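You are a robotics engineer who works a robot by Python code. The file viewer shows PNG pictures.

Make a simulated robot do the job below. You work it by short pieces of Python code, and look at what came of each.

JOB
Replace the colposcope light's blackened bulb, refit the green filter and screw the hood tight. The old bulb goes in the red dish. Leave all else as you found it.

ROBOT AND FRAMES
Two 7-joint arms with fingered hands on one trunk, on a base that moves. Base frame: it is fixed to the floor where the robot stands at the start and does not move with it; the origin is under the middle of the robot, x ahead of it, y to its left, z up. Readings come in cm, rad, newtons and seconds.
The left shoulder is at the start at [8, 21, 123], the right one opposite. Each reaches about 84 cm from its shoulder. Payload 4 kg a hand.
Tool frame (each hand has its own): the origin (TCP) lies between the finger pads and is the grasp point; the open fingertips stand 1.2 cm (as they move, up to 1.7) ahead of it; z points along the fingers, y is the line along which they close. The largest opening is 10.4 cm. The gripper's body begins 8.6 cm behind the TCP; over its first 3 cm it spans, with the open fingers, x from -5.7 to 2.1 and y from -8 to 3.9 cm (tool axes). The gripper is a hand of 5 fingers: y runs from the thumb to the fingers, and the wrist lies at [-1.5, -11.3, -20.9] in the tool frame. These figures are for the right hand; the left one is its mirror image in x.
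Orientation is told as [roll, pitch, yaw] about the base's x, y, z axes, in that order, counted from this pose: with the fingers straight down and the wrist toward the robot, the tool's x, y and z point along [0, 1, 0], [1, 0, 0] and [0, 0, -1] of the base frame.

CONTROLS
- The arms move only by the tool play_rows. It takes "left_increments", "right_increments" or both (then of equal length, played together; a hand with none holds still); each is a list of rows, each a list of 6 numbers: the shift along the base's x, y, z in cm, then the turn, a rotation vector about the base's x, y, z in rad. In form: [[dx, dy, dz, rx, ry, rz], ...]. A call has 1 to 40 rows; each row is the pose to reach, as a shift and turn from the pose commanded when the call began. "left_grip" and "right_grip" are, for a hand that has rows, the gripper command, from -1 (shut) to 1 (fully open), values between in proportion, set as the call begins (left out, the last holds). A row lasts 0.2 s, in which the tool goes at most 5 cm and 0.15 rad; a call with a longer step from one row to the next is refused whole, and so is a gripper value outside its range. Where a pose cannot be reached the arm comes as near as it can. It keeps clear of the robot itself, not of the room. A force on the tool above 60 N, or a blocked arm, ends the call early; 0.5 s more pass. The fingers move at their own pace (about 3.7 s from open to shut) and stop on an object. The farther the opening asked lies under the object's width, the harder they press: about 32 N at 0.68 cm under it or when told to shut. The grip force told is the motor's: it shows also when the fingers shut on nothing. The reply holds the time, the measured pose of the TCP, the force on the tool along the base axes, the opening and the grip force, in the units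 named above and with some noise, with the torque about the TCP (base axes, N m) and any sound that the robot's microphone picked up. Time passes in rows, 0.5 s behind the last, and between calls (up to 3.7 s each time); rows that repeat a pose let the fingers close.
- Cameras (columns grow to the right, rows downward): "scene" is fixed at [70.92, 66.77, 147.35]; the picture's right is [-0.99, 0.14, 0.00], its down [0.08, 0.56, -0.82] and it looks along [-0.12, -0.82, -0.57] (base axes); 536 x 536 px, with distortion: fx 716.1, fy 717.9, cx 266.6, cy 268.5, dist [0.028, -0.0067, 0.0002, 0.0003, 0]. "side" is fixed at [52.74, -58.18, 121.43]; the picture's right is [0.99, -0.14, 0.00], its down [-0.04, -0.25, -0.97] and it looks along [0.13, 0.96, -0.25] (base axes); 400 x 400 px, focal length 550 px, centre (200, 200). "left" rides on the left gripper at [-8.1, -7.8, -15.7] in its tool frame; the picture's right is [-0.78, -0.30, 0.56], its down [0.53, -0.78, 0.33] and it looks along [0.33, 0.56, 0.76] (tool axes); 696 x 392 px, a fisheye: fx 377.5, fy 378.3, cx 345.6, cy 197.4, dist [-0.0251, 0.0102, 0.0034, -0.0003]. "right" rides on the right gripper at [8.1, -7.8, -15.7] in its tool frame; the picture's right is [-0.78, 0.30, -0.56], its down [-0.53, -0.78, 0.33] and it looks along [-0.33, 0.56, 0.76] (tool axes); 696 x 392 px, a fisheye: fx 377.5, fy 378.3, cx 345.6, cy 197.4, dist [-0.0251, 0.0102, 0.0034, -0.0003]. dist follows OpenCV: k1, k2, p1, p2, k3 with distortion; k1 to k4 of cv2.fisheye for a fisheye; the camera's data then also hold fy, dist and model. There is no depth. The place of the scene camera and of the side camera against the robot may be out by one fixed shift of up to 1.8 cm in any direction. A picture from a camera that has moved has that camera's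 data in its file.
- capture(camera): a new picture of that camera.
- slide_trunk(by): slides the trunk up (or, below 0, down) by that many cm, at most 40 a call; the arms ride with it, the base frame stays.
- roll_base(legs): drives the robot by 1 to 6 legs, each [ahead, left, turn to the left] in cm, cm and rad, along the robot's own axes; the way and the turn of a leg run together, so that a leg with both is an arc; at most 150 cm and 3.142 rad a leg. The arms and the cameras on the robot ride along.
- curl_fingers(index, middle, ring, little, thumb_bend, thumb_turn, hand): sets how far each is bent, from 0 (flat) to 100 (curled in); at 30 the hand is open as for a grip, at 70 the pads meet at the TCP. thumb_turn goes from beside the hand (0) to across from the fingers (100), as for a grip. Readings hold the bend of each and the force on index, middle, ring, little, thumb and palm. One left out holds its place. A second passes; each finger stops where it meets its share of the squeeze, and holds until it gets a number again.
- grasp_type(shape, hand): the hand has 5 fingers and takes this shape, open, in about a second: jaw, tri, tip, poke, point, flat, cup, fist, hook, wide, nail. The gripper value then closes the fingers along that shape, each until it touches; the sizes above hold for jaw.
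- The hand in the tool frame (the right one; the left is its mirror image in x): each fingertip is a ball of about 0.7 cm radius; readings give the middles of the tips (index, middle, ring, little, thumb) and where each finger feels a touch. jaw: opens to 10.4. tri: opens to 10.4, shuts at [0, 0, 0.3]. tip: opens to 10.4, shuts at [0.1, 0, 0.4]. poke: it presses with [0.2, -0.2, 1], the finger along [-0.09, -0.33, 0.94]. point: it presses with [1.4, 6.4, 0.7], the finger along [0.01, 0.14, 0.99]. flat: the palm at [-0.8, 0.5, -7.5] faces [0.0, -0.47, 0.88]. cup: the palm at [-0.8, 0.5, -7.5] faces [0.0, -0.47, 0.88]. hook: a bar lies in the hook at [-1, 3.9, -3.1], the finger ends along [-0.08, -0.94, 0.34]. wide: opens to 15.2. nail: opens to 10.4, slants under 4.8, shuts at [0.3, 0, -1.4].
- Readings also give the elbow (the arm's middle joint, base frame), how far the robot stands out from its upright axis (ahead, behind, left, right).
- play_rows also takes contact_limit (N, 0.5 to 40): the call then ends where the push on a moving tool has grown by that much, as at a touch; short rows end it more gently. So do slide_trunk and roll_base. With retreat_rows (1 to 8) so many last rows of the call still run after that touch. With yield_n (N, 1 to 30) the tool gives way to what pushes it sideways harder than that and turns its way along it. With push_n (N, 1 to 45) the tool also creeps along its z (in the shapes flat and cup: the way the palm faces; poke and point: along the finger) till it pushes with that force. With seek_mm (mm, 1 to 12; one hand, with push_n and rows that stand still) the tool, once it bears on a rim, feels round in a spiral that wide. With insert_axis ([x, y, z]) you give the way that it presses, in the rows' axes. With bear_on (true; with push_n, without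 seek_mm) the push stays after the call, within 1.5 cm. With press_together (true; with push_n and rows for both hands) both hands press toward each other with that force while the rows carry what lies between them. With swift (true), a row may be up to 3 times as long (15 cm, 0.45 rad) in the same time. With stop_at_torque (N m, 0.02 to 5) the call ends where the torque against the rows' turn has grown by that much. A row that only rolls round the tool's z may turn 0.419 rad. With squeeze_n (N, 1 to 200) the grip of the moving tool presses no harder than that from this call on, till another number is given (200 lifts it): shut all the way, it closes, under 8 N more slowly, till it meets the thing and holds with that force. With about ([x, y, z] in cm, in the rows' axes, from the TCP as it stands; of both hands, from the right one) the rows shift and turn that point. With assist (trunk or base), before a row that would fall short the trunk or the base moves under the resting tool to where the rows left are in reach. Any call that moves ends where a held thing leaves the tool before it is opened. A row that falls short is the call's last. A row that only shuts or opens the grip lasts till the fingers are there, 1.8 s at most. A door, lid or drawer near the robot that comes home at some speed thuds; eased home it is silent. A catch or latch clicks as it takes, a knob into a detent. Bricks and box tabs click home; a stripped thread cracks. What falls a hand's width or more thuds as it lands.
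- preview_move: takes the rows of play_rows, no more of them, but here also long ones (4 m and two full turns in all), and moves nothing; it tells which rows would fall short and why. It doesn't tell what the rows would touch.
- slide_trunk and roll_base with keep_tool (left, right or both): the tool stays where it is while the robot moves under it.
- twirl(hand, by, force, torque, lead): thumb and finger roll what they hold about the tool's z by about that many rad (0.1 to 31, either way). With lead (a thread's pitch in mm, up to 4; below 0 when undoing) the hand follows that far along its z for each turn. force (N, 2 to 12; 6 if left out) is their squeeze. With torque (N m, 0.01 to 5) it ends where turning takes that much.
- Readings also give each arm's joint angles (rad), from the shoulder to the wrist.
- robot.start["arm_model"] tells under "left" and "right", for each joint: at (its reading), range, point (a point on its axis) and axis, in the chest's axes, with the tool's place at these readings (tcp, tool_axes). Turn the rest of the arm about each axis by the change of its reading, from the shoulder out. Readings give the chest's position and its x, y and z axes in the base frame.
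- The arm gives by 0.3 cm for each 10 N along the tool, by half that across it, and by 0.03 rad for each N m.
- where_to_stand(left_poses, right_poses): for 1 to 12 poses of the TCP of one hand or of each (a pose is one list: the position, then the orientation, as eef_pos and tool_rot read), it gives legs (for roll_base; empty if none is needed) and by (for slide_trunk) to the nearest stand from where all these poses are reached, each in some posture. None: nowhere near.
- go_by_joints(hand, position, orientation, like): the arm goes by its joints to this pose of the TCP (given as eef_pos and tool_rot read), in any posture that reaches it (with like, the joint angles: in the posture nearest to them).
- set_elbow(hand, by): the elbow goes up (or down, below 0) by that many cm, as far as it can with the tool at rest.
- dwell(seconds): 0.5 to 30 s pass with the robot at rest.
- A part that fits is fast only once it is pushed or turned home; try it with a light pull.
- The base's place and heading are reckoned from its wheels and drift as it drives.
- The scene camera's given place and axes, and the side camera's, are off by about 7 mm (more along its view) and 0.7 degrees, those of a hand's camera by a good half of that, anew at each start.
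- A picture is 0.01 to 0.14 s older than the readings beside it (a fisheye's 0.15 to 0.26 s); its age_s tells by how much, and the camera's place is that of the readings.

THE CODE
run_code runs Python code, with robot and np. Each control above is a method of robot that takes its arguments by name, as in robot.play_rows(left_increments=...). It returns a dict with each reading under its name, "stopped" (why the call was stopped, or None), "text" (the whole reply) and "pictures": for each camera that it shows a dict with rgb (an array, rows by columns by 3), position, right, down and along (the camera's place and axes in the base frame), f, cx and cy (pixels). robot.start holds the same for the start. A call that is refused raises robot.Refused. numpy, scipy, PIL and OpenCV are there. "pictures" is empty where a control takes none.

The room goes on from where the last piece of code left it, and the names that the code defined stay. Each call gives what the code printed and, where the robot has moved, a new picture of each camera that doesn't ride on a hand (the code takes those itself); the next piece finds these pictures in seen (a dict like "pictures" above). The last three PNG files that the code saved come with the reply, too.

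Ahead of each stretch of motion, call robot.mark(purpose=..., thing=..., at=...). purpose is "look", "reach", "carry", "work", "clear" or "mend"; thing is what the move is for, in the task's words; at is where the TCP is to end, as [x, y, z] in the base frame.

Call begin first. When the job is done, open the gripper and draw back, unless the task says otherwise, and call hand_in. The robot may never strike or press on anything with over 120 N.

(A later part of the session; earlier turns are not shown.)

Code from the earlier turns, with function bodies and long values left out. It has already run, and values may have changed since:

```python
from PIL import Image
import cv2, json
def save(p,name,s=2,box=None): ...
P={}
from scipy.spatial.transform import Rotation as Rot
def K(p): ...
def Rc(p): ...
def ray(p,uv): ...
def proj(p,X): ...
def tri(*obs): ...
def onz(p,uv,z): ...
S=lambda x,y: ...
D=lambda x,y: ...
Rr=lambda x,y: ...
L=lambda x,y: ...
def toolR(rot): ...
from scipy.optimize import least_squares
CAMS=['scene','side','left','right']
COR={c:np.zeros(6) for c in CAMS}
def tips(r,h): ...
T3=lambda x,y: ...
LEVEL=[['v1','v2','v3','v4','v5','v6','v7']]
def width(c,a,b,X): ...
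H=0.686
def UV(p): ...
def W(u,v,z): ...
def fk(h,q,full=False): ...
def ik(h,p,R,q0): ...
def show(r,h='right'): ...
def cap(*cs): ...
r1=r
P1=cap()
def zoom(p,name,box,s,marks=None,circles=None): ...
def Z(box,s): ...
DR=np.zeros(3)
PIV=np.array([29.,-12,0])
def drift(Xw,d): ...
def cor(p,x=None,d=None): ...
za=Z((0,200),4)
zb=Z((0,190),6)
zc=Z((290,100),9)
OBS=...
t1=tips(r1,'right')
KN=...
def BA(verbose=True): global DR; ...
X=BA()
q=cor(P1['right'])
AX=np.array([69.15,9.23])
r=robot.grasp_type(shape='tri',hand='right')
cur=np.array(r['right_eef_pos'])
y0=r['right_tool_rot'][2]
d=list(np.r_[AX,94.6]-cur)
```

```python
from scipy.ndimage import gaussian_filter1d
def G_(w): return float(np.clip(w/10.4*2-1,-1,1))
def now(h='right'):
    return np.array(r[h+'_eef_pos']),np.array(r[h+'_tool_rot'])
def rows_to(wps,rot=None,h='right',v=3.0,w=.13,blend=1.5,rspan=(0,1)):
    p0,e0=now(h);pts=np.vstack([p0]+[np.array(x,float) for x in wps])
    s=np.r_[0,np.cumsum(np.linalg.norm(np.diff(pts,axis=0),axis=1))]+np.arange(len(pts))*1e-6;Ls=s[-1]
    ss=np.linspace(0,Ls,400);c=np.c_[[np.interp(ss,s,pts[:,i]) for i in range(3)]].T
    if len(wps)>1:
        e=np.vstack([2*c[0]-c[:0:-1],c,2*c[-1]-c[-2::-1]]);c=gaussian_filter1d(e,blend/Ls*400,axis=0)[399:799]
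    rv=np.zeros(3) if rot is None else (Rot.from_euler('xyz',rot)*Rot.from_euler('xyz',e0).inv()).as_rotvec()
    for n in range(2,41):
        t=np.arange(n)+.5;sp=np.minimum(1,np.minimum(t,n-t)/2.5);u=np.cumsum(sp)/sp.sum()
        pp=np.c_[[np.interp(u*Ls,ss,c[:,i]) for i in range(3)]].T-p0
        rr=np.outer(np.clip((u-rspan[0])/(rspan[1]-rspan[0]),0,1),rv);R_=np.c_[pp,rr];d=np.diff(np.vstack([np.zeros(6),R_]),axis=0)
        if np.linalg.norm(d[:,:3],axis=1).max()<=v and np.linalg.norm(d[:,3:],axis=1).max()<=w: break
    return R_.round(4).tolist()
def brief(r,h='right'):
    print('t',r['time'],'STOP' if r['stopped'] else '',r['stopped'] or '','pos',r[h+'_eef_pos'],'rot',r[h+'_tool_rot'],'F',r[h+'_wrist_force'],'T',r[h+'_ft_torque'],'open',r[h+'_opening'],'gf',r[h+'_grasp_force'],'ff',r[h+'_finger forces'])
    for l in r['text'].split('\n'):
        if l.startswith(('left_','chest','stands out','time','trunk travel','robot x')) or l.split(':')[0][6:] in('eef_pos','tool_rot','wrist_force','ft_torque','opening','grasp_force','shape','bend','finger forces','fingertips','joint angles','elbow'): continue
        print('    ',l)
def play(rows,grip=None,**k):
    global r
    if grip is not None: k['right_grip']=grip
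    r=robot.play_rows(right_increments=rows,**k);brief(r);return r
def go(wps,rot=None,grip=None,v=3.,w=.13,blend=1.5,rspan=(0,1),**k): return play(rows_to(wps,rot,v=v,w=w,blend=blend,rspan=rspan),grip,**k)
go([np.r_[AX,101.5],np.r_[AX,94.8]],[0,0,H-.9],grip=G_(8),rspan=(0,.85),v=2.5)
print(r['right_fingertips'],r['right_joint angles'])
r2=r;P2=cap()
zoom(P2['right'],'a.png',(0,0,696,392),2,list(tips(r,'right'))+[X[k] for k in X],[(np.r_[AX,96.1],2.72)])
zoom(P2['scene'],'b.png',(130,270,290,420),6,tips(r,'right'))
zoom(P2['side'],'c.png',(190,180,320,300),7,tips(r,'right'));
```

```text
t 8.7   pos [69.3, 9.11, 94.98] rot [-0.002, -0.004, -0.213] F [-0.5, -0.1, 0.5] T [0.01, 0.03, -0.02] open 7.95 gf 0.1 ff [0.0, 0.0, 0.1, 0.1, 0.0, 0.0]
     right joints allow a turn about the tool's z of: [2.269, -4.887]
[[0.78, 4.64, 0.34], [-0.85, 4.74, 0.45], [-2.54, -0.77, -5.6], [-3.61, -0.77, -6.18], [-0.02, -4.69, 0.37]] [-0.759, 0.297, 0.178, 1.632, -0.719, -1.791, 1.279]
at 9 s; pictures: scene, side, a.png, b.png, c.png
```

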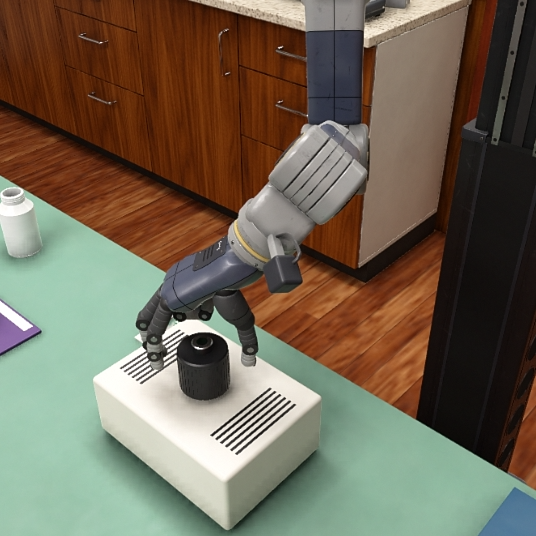

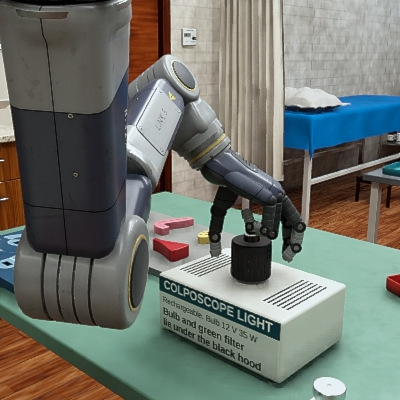

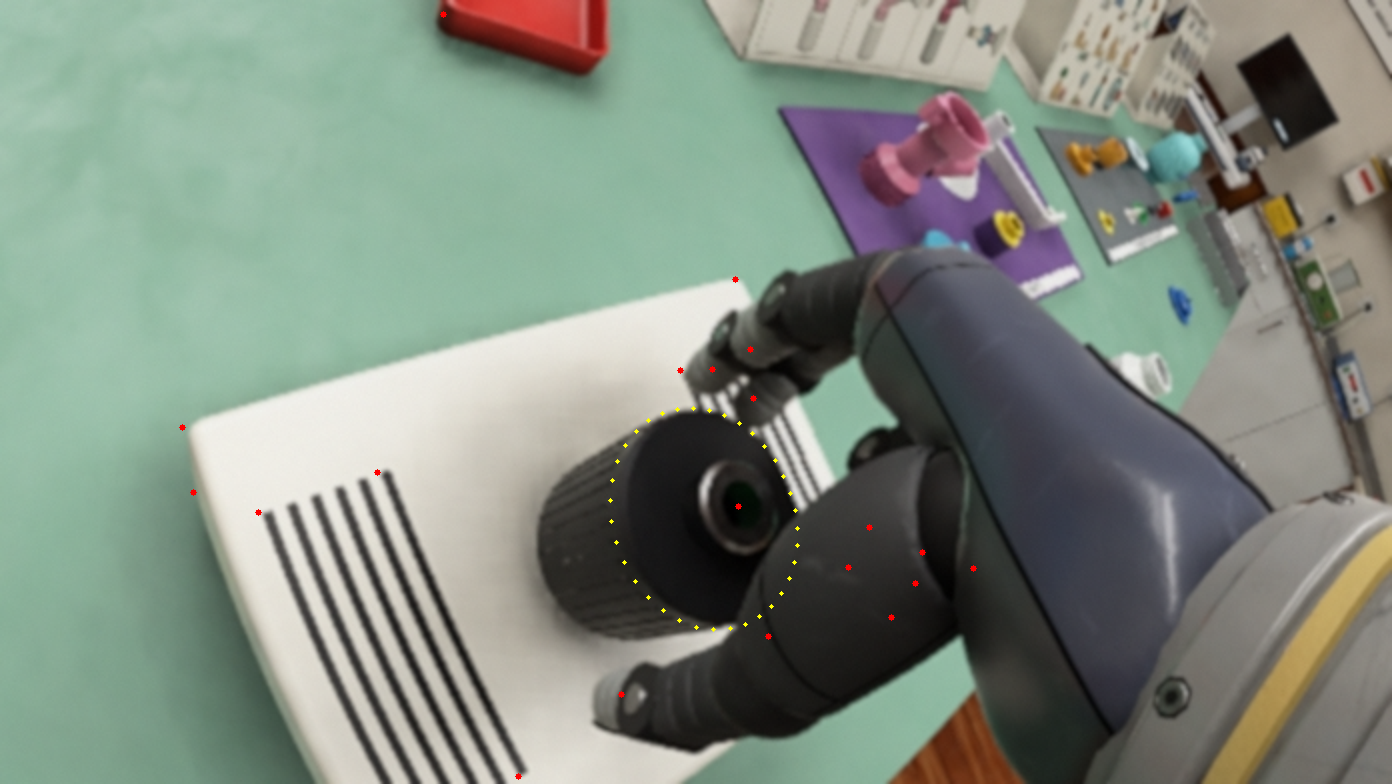

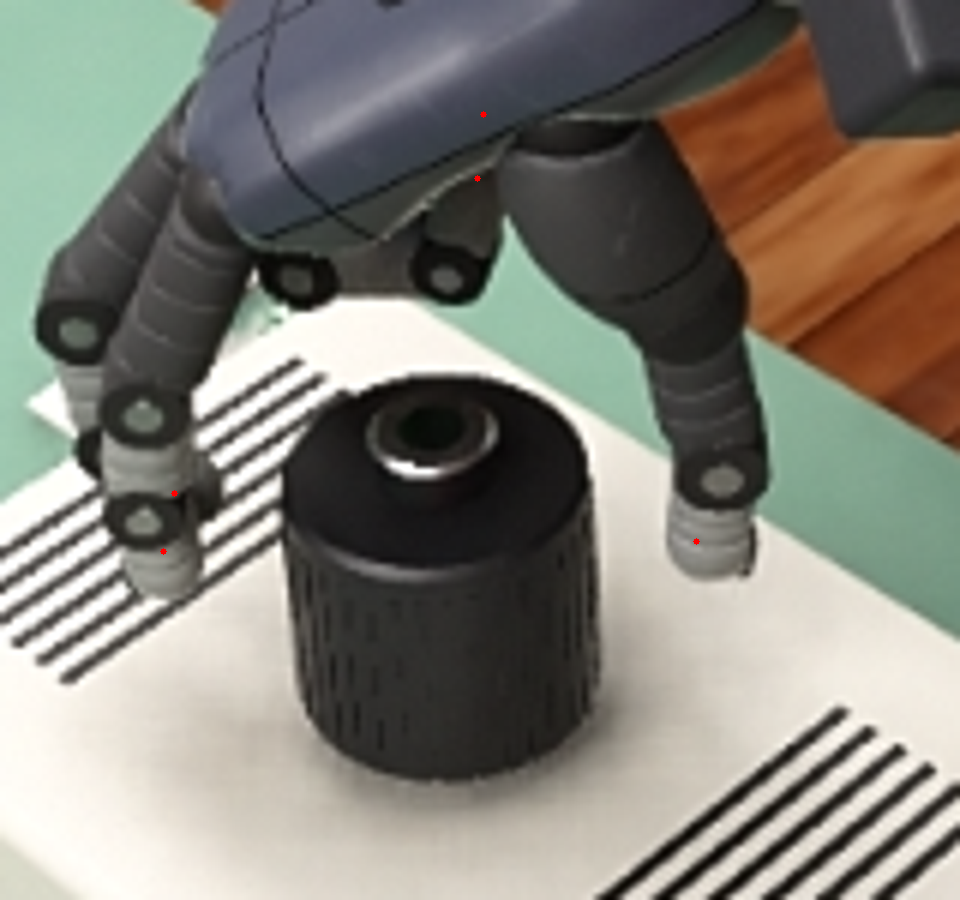

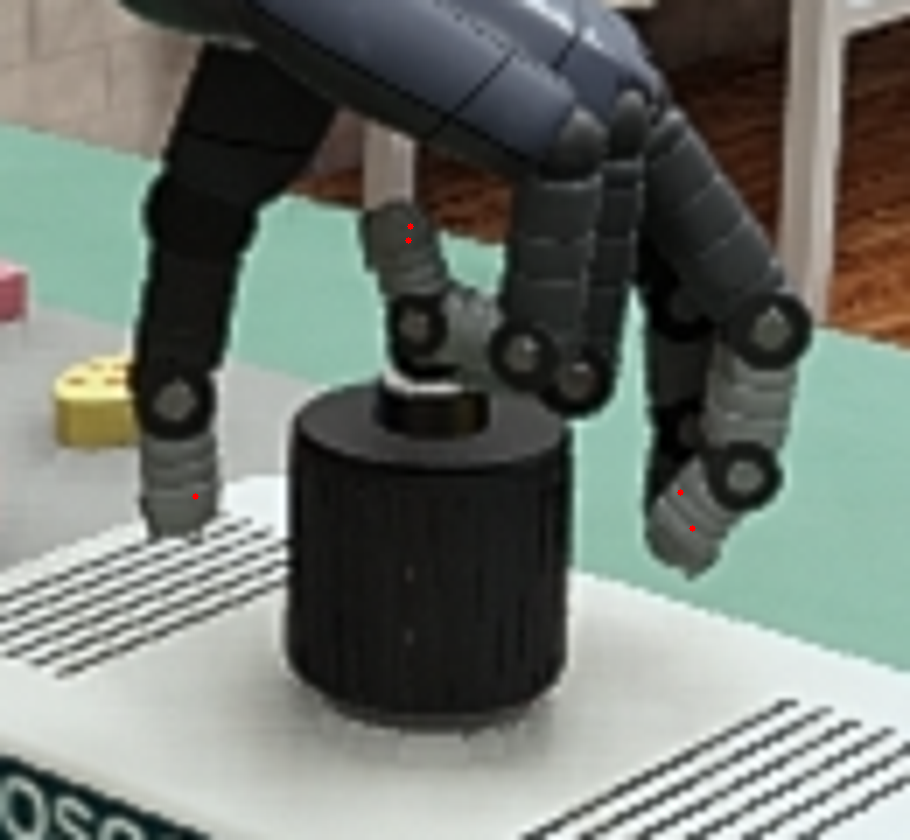

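```python
for n,u,s in [('hole',(744,505),.7),('v2',(267,513),.5),('v4',(386,471),.5),('v3',(523,772),.7),('BL',(192,424),1.5)]: OBS.append((n,P2['right'],L(*u),s))
X=BA()
for i in range(3):
    rr=robot.capture(camera='right');print(rr.get('right_eef_pos'),rr.get('right_tool_rot'),rr['pictures']['right']['position'])
```

```text
cost 29.9840122845175 n 221 drift [-0.23023988 -0.10104091 -0.00921798]
scene [-0.066  0.813  1.053 -0.013  0.006  0.005]
side [ 0.364  0.893 -0.009 -0.007 -0.006 -0.006]
left [-0.186 -0.107  0.259  0.002 -0.002  0.005]
right [-0.077  0.461  0.08   0.004 -0.001 -0.004]
BL [68.36 21.72 90.5 ] [0.07 0.07 0.13]
BLb [68.31 21.76 82.88] [0.19 0.26 0.43]
BR [81.27  5.67 90.47] [0.1  0.1  0.13]
FL [56.96 12.51 90.62] [0.1  0.12 0.12]
FLb [57.04 12.45 82.42] [0.16 0.18 0.23]
FR [69.82 -3.42 90.65] [0.11 0.11 0.12]
FRb [69.88 -3.64 82.76] [0.25 0.29 0.35]
bl [52.83 33.98 83.94] [0.12 0.12 0.24]
cardBR [ 77.38 -10.31  82.46] [0.27 0.29 0.38]
d1 [95.37 21.26 83.45] [0.54 0.2  0.64]
gB [77.91 45.4  83.26] [0.19 0.2  0.29]
gF [58.9  30.27 83.35] [0.39 0.12 0.96]
hole [69.07  9.11 97.17] [0.05 0.06 0.07]
spare [73.37 -9.88 86.33] [0.11 0.09 0.11]
v1 [59.94 13.34 90.75] [0.06 0.06 0.08]
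v2 [66.92 18.95 90.75] [0.05 0.05 0.08]
v3 [62.15 10.61 90.75] [0.06 0.06 0.08]
v4 [69.13 16.21 90.75] [0.05 0.05 0.08]
v5 [71.22 -0.75 90.75] [0.09 0.08 0.08]
v6 [78.24  4.8  90.75] [0.07 0.07 0.08]
v7 [76.06  7.59 90.75] [0.06 0.06 0.08]
res FL left [-1.9 -1.6]
res v2 side [-1.8  1. ]
res [ 47.35936664 -15.28       108.05776096] side [ 1.7 -0.7]
res [ 75.19846214   6.22484903 108.08409022] scene [-1.5  1. ]
None None [ 63.26  18.75 110.66]
None None [ 63.26  18.75 110.66]
None None [ 63.26  18.75 110.66]
at 9 s; pictures: none, as the robot has not moved
```

```python
AX=np.array([69.08,9.1])
play([[-.18,0,0,0,0,0]]*8,grip=-1,squeeze_n=25)
print(r['right_fingertips'])
```

```text
t 10.8   pos [69.06, 9.03, 95.0] rot [-0.002, -0.003, -0.213] F [-0.5, 0.0, -0.3] T [0.0, -0.03, -0.02] open 4.75 gf 25.2 ff [7.1, 6.6, 0.0, 0.0, 14.0, 0.0]
     right_mean force: [0.28, -0.12, 0.2]
     right_touch: [[0.74, 2.74, 0.43], [-0.68, 2.8, 0.41], -, -, [0.05, -2.52, 0.34]]
     right joints allow a turn about the tool's z of: [2.269, -4.887]
[[0.84, 3.19, 0.47], [-0.9, 3.12, 0.37], [-2.5, -0.73, -5.72], [-3.74, -0.78, -6.4], [0.14, -3.09, 0.28]]
at 11 s; pictures: scene, side
```

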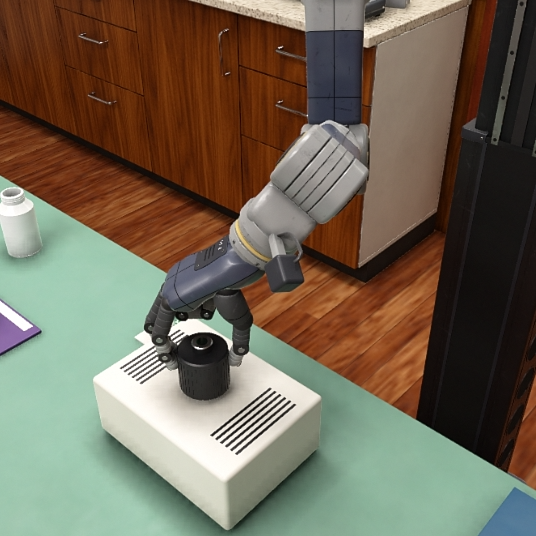

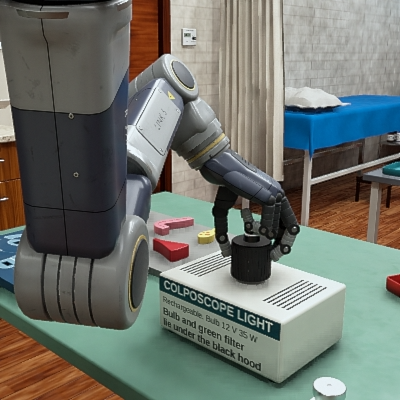

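```python
def boxdiff(name='b.png'):
    Pn=cap()
    a=zoom(Pn['scene'],None,(80,270,340,536),3,[X[k] for k in ['FL','BL','BR','v1','v2','v6','hole']])
    b=zoom(Pn['side'],None,(150,134,400,400),3,[X[k] for k in ['FL','FR','BR','v1','v5','v6','hole']])
    Image.fromarray(np.hstack([a,b])).save(name);return Pn
Pa=cap('right')
robot.mark(purpose='work',thing='hood',at=[69.08,9.1,95.1])
play([[0,0,a/6.283*.25,0,0,a] for a in [.03,.08,.14,.2,.27,.34,.4,.45]],stop_at_torque=1.2)
print(r['right_fingertips'])
Pn=boxdiff()
Image.fromarray(np.hstack([zoom(p['right'],None,(240,160,430,380),4) for p in (Pa,Pn)])).save('a.png')
```

```text
t 12.7   pos [69.09, 9.08, 95.0] rot [-0.001, -0.006, 0.233] F [3.3, 2.1, -0.4] T [0.04, -0.04, -0.04] open 4.18 gf 25.0 ff [12.7, 13.3, 0.0, 0.0, 23.7, 0.0]
     right_touch: [[0.73, 2.73, 0.39], [-0.7, 2.73, 0.38], -, -, [-0.22, -2.51, 0.26]]
     right joints allow a turn about the tool's z of: [2.793, -4.363]
[[1.06, 3.22, 0.42], [-0.9, 3.12, 0.37], [-2.54, -0.46, -6.61], [-3.58, -0.61, -6.99], [-0.27, -2.9, 0.24]]
at 13 s; pictures: scene, side, b.png, a.png
```

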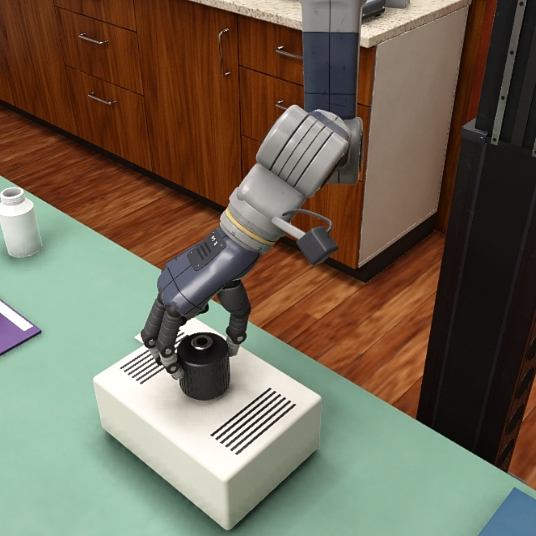

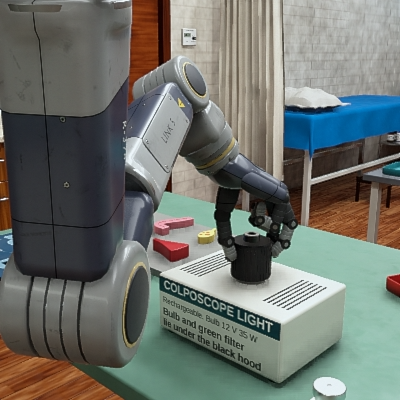

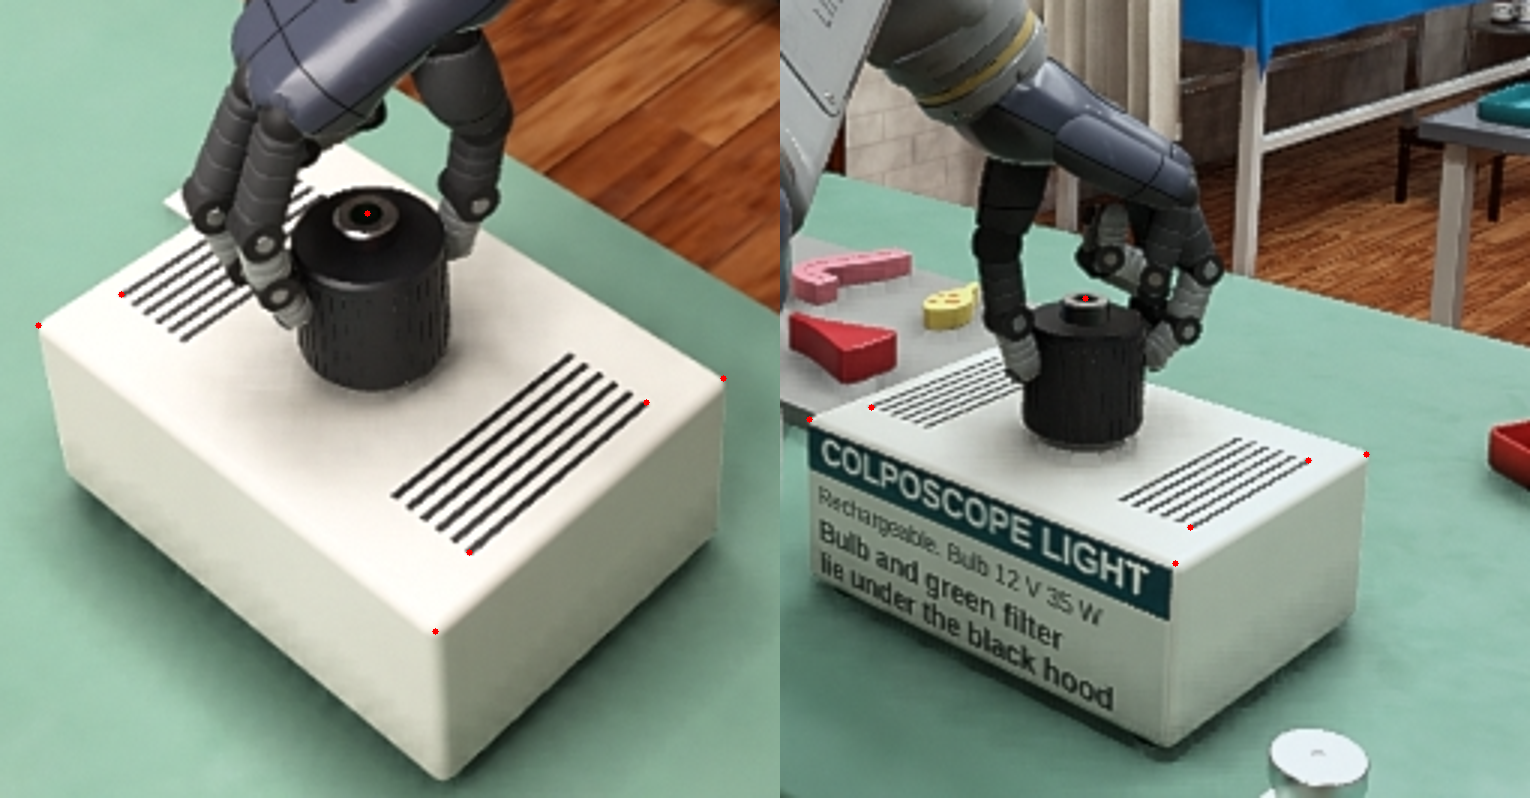

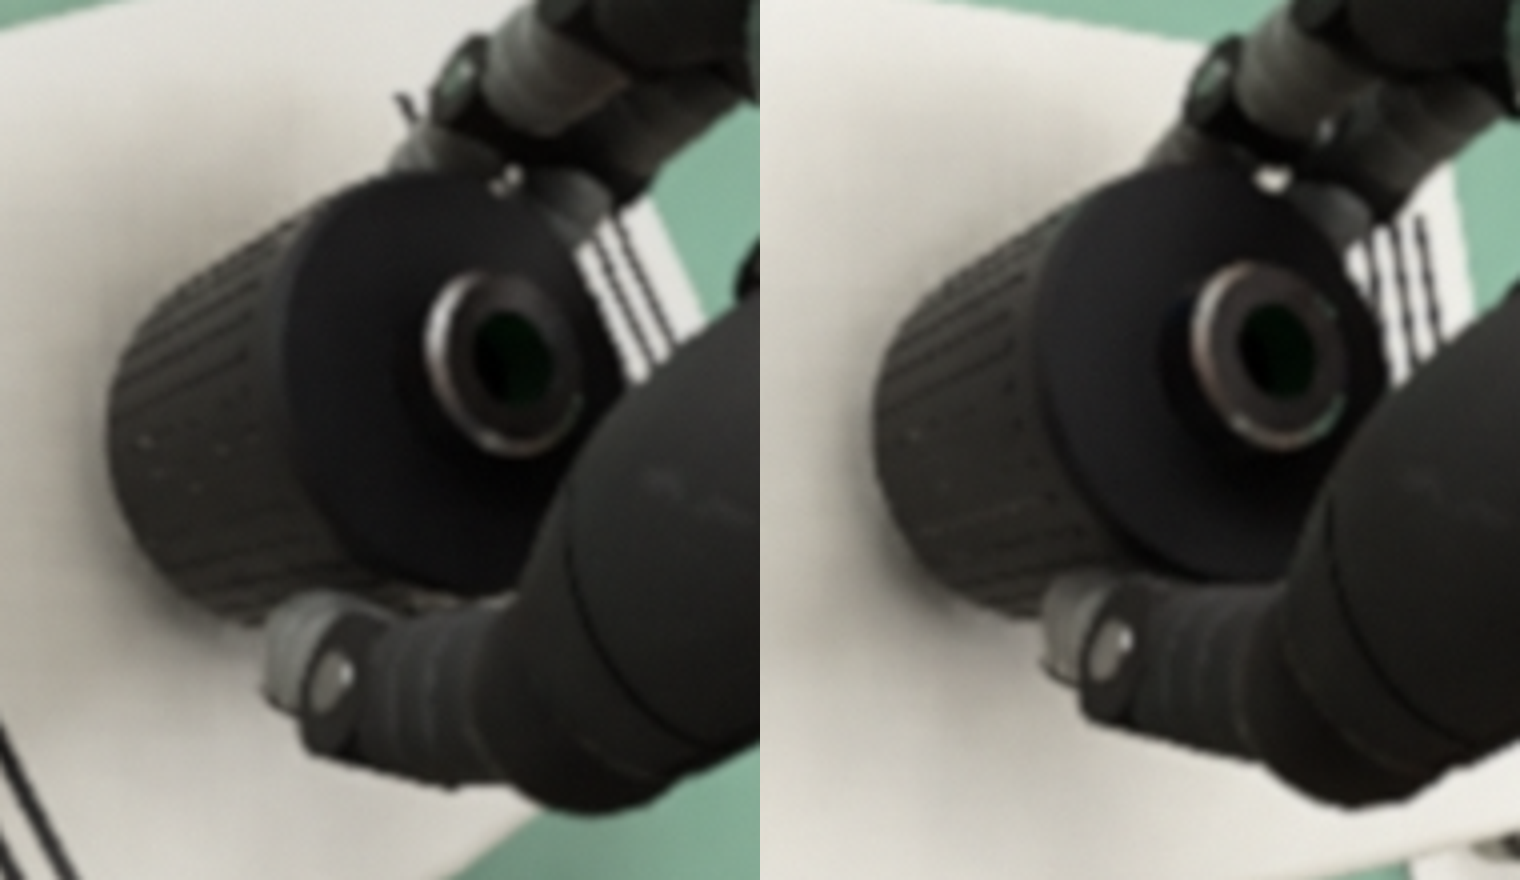

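```python
def turn_rows(ang,dz=0,dxy=(0,0),w=.3,hold=0):
    for n in range(2,41):
        t=np.arange(n)+.5;sp=np.minimum(1,np.minimum(t,n-t)/1.8);u=np.cumsum(sp)/sp.sum()
        if abs(ang)*sp.max()/sp.sum()<=w:break
    R_=np.outer(u,[dxy[0],dxy[1],dz,0,0,ang]).round(4).tolist();return R_+[R_[-1]]*hold
play(turn_rows(2.55,.2,(.08,0),hold=2),stop_at_torque=.8)
print(r['right_joint angles'])
Pn=boxdiff();P3=Pn;r3=r
zoom(Pn['right'],'a.png',(0,0,696,392),2,[X[k] for k in X]);
```

```text
t 15.4   pos [69.23, 9.5, 95.1] rot [-0.006, 0.0, 2.784] F [6.0, 6.8, 0.5] T [0.0, -0.1, -0.02] open 4.12 gf 25.5 ff [11.2, 11.4, 0.0, 0.0, 24.7, 0.1]
     right_mean force: [5.84, 6.37, -0.12]
     right_touch: [[0.64, 2.56, 0.32], [-0.83, 2.55, 0.4], -, -, [-0.08, -2.68, 0.29]]
     right joints allow a turn about the tool's z of: [3.316, -1.92]
[0.035, 0.579, -0.159, 1.251, 0.747, -2.004, -1.745]
at 15 s; pictures: scene, side, b.png, a.png
```

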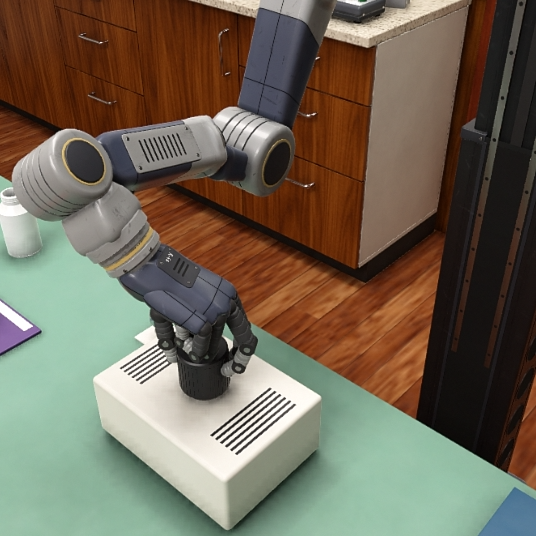

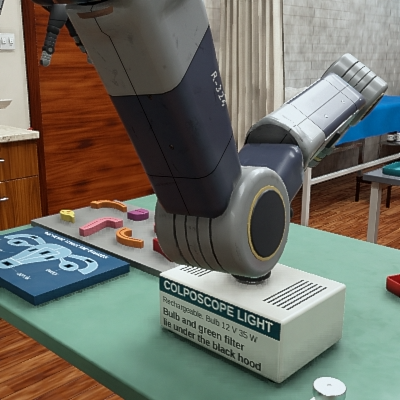

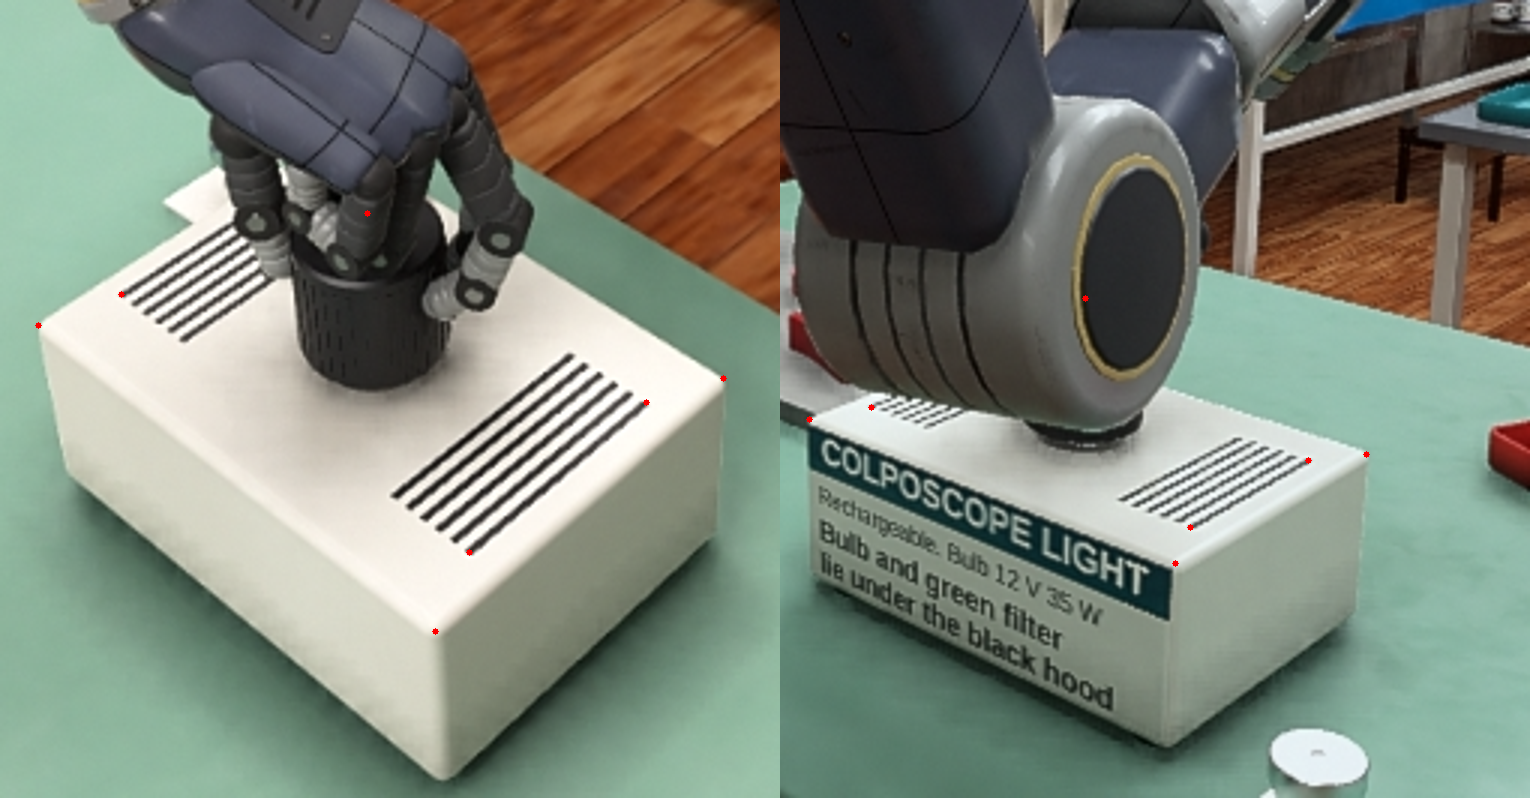

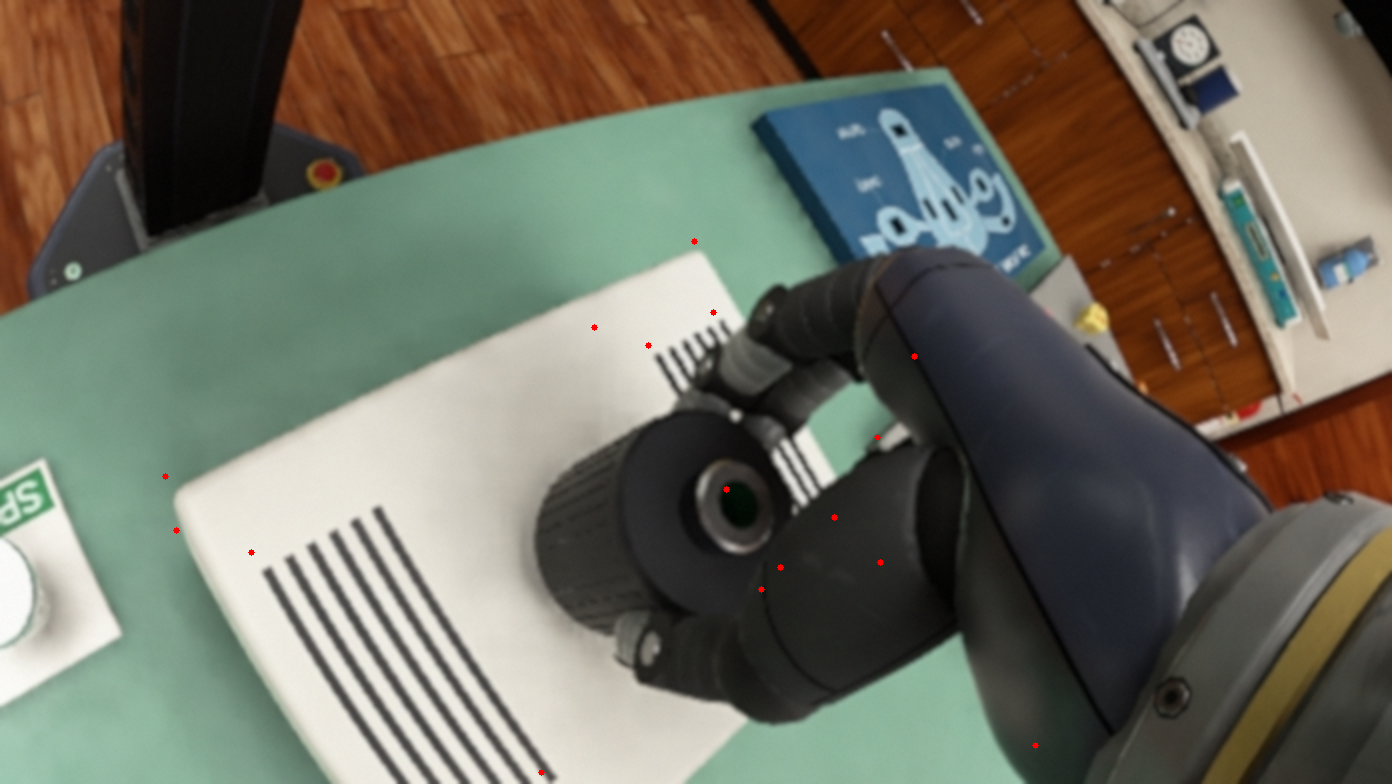

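```python
Z6=[0,0,0,0,0,0]
play([Z6]*4+turn_rows(-3.0,0,(.05,-.15),w=.36),grip=G_(7.2))
play([Z6],grip=-1,squeeze_n=15)
play(turn_rows(3.0,.35,(.15,.5),hold=2),stop_at_torque=.8)
Pn=boxdiff()
zoom(Pn['right'],'a.png',(0,0,696,392),2,[X[k] for k in X]);
```

```text
t 21.1   pos [69.15, 8.95, 95.37] rot [0.004, -0.001, -0.212] F [-0.6, 0.1, 0.6] T [0.0, 0.0, -0.02] open 7.23 gf 0.0 ff [0.1, 0.0, 0.1, 0.0, 0.0, 0.1]
     right joints allow a turn about the tool's z of: [2.269, -4.887]
t 23.0   pos [69.08, 8.87, 95.18] rot [0.001, 0.002, -0.212] F [1.6, -1.0, 0.7] T [0.0, 0.02, 0.05] open 4.59 gf 14.6 ff [7.5, 7.2, 0.0, 0.0, 13.4, 0.0]
     right_mean force: [0.75, -0.17, 0.03]
     right_touch: [[0.95, 2.67, 0.4], [-0.79, 2.49, 0.44], -, -, [0.11, -2.62, 0.28]]
     right joints allow a turn about the tool's z of: [2.269, -4.887]
t 26.2   pos [69.32, 9.63, 95.34] rot [-0.004, -0.002, 2.783] F [2.2, 3.7, -4.0] T [-0.02, -0.09, 0.01] open 4.5 gf 14.8 ff [7.2, 7.1, 0.0, 0.0, 14.8, 0.0]
     right_mean force: [2.07, 4.45, -4.03]
     right_touch: [[0.91, 2.57, 0.41], [-0.83, 2.38, 0.45], -, -, [0.12, -2.78, 0.32]]
     right joints allow a turn about the tool's z of: [5.236, -1.92]
at 26 s; pictures: scene, side, b.png, a.png
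```

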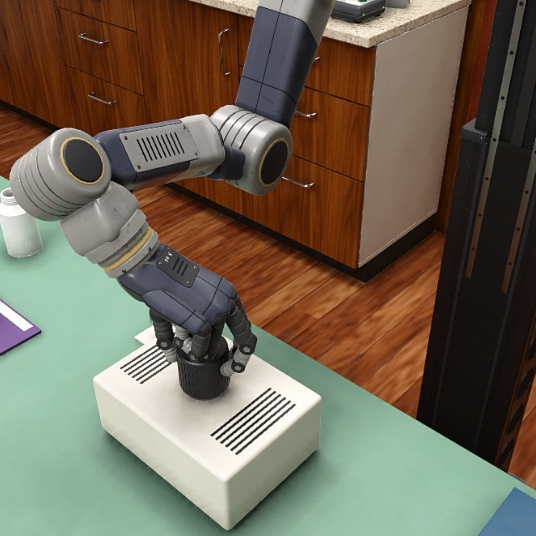

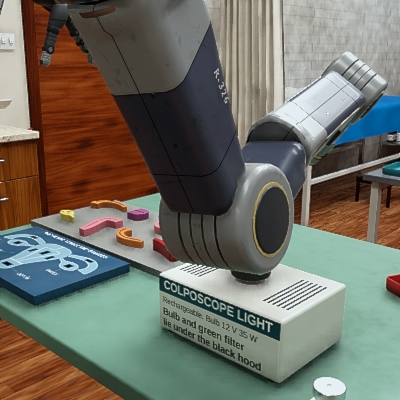

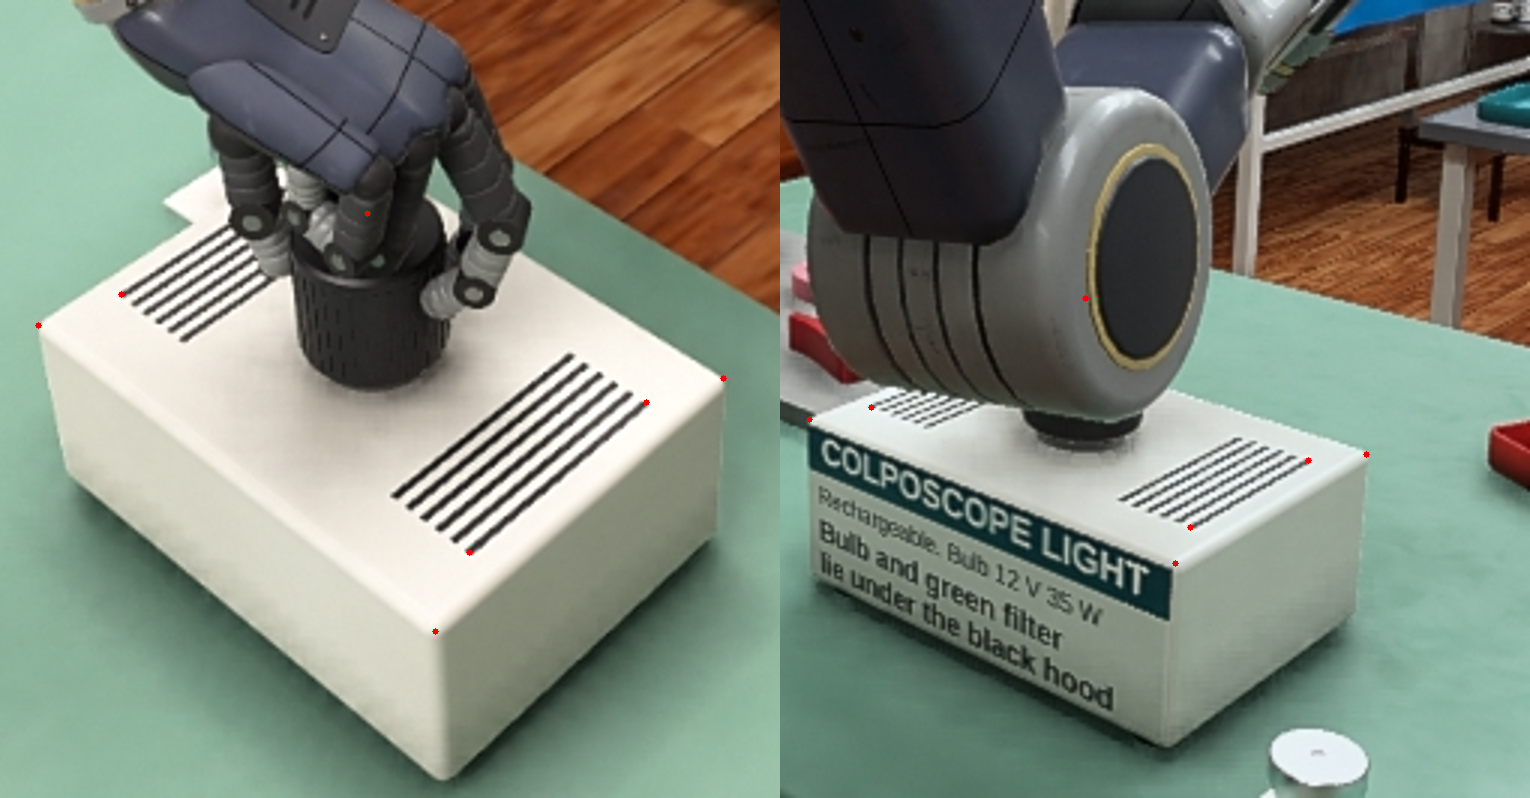

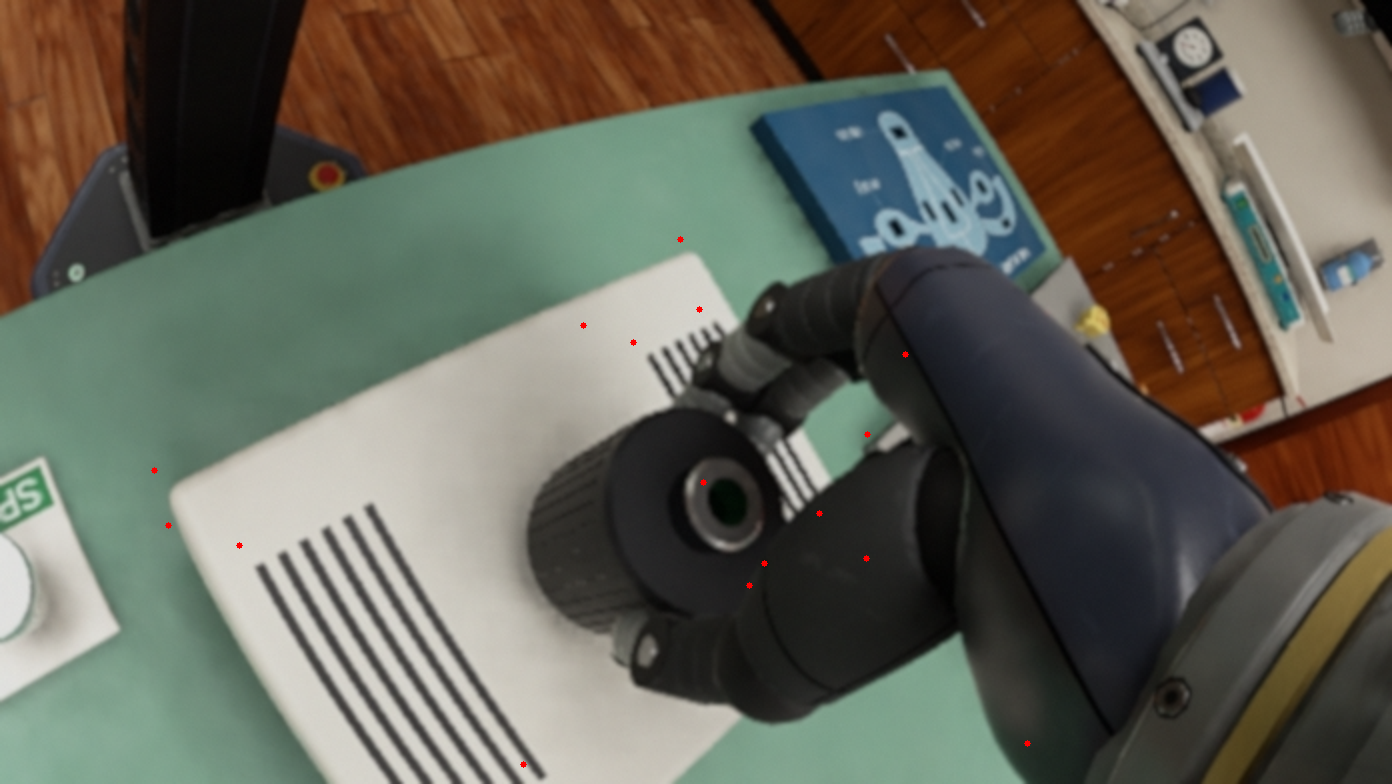

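```python
play([Z6]*3+turn_rows(-3.0,-.25,(-.1,-.5),w=.36),grip=G_(7.0))
play([Z6],grip=-1,squeeze_n=15)
play(turn_rows(3.0,.35,(.15,.6),hold=2),stop_at_torque=.8)
Pn=boxdiff()
```

```text
t 31.1   pos [69.12, 8.77, 95.38] rot [0.005, -0.004, -0.216] F [0.3, -0.2, -0.7] T [0.01, 0.0, 0.01] open 7.15 gf 0.1 ff [0.0, 0.1, 0.0, 0.1, 0.0, 0.0]
     right joints allow a turn about the tool's z of: [2.269, -4.887]
t 33.0   pos [69.19, 8.87, 95.26] rot [0.004, -0.003, -0.212] F [1.3, -1.2, 0.8] T [0.03, -0.02, -0.06] open 4.53 gf 14.7 ff [7.8, 7.9, 0.0, 0.0, 13.9, 0.0]
     right_mean force: [0.81, -0.17, -0.09]
     right_touch: [[0.88, 2.59, 0.39], [-0.65, 2.4, 0.35], -, -, [0.05, -2.7, 0.27]]
     right joints allow a turn about the tool's z of: [2.269, -4.887]
t 35.9   pos [69.36, 9.69, 95.39] rot [-0.002, 0.001, 2.79] F [0.9, 2.5, -5.8] T [0.01, -0.01, -0.03] open 4.43 gf 15.8 ff [7.0, 7.9, 0.0, 0.0, 13.8, 0.0]
     right_mean force: [0.64, 2.94, -5.47]
     right_touch: [[0.78, 2.57, 0.42], [-0.72, 2.34, 0.32], -, -, [0.01, -2.64, 0.33]]
     right joints allow a turn about the tool's z of: [5.236, -1.745]
at 36 s; pictures: scene, side, b.png
```

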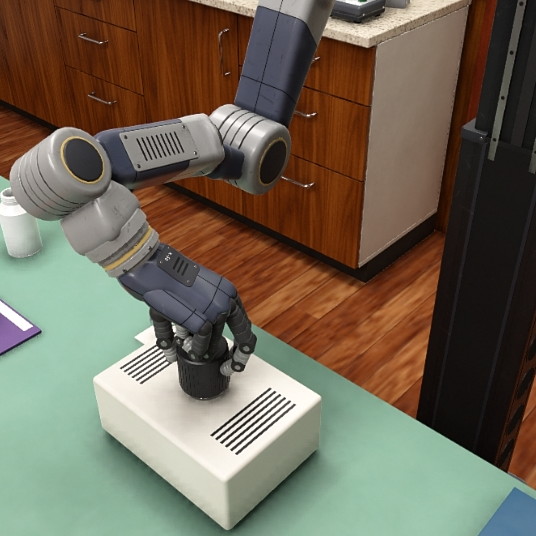

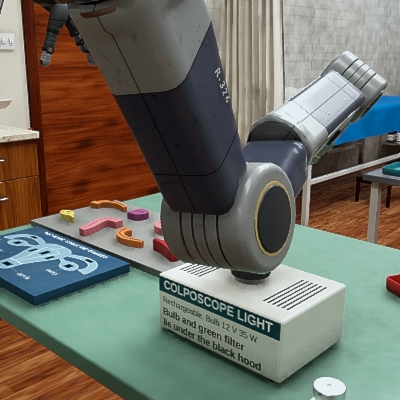

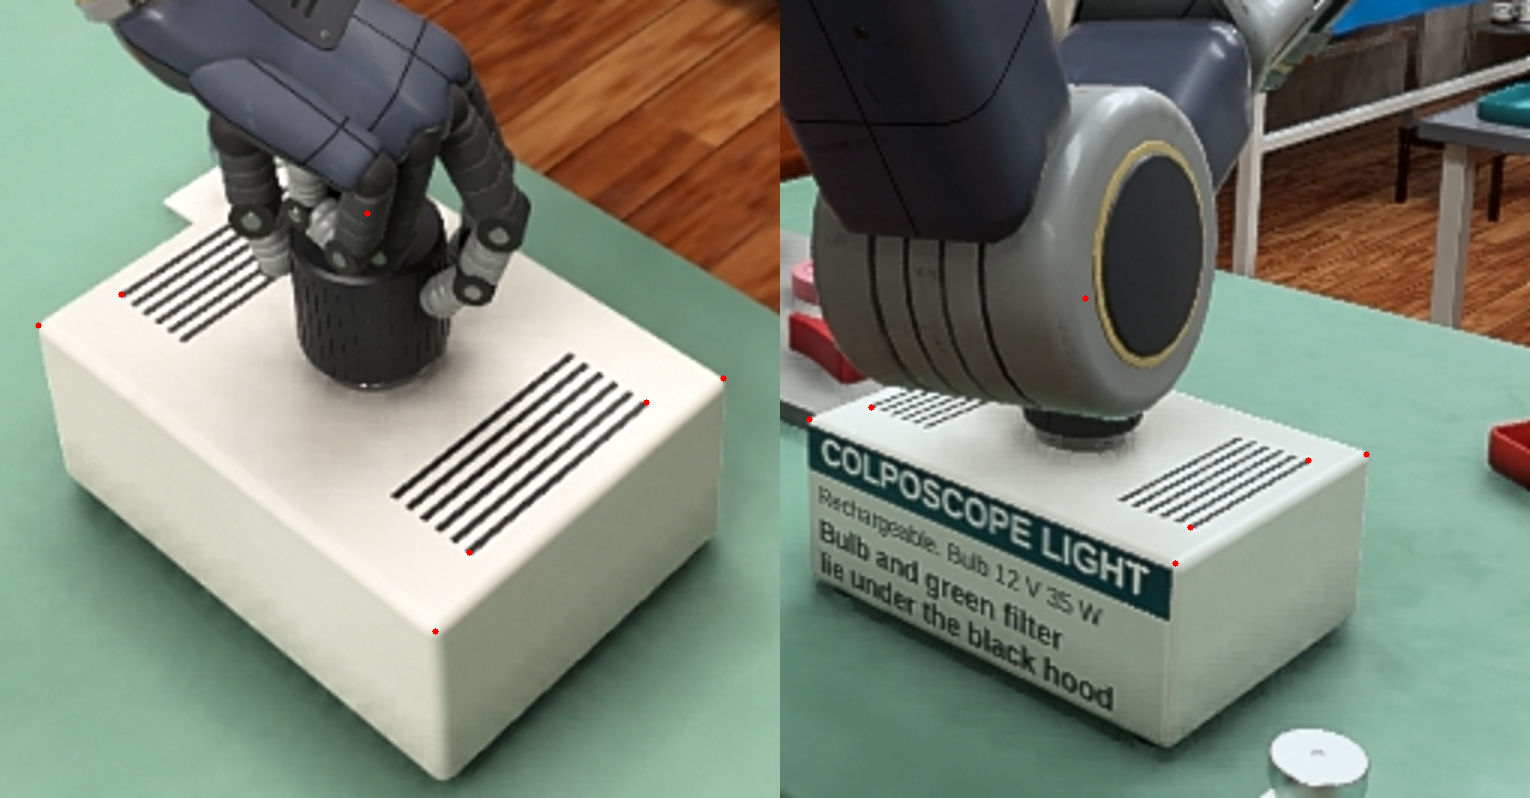

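```python
play([Z6]*3+turn_rows(-3.0,-.25,(-.15,-.55),w=.36),grip=G_(7.0))
play([Z6],grip=-1,squeeze_n=15)
play(turn_rows(1.5,.3,(.1,.3),hold=2),stop_at_torque=.8)
if r['right_mean force'][2]<-2.0:
    play(turn_rows(1.5,.07,(.05,.3),hold=2),stop_at_torque=.8)
Pn=boxdiff()
```

```text
t 40.9   pos [69.2, 8.95, 95.41] rot [0.005, -0.002, -0.218] F [-0.1, 0.0, 0.3] T [-0.01, -0.03, 0.0] open 7.18 gf 0.1 ff [0.0, 0.1, 0.0, 0.1, 0.0, 0.1]
     right joints allow a turn about the tool's z of: [2.269, -4.887]
t 42.8   pos [69.21, 8.86, 95.31] rot [0.003, -0.002, -0.216] F [1.2, -1.3, -0.2] T [0.01, -0.03, -0.02] open 4.52 gf 15.1 ff [8.0, 7.1, 0.0, 0.0, 13.6, 0.0]
     right_mean force: [0.76, -0.6, -0.11]
     right_touch: [[0.86, 2.63, 0.34], [-0.71, 2.5, 0.39], -, -, [0.14, -2.72, 0.21]]
     right joints allow a turn about the tool's z of: [2.269, -4.887]
t 44.8   pos [69.57, 9.3, 95.5] rot [-0.002, -0.004, 1.283] F [5.1, 0.7, -3.1] T [0.0, 0.0, -0.03] open 4.49 gf 15.2 ff [7.1, 8.5, 0.0, 0.1, 13.8, 0.1]
     right_mean force: [5.77, -0.28, -3.67]
     right_touch: [[0.71, 2.62, 0.36], [-0.65, 2.44, 0.28], -, -, [-0.03, -2.73, 0.3]]
     right joints allow a turn about the tool's z of: [1.745, -3.316]
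t 46.6   pos [69.35, 9.57, 95.59] rot [0.003, 0.002, 2.793] F [0.2, 2.8, -3.4] T [0.01, -0.02, -0.01] open 4.44 gf 15.0 ff [7.4, 7.4, 0.0, 0.1, 14.0, 0.1]
     right_mean force: [1.15, 2.37, -4.97]
     right_touch: [[0.81, 2.58, 0.36], [-0.72, 2.43, 0.39], -, -, [0.12, -2.7, 0.32]]
     right joints allow a turn about the tool's z of: [5.236, -1.745]
at 47 s; pictures: scene, side, b.png
```

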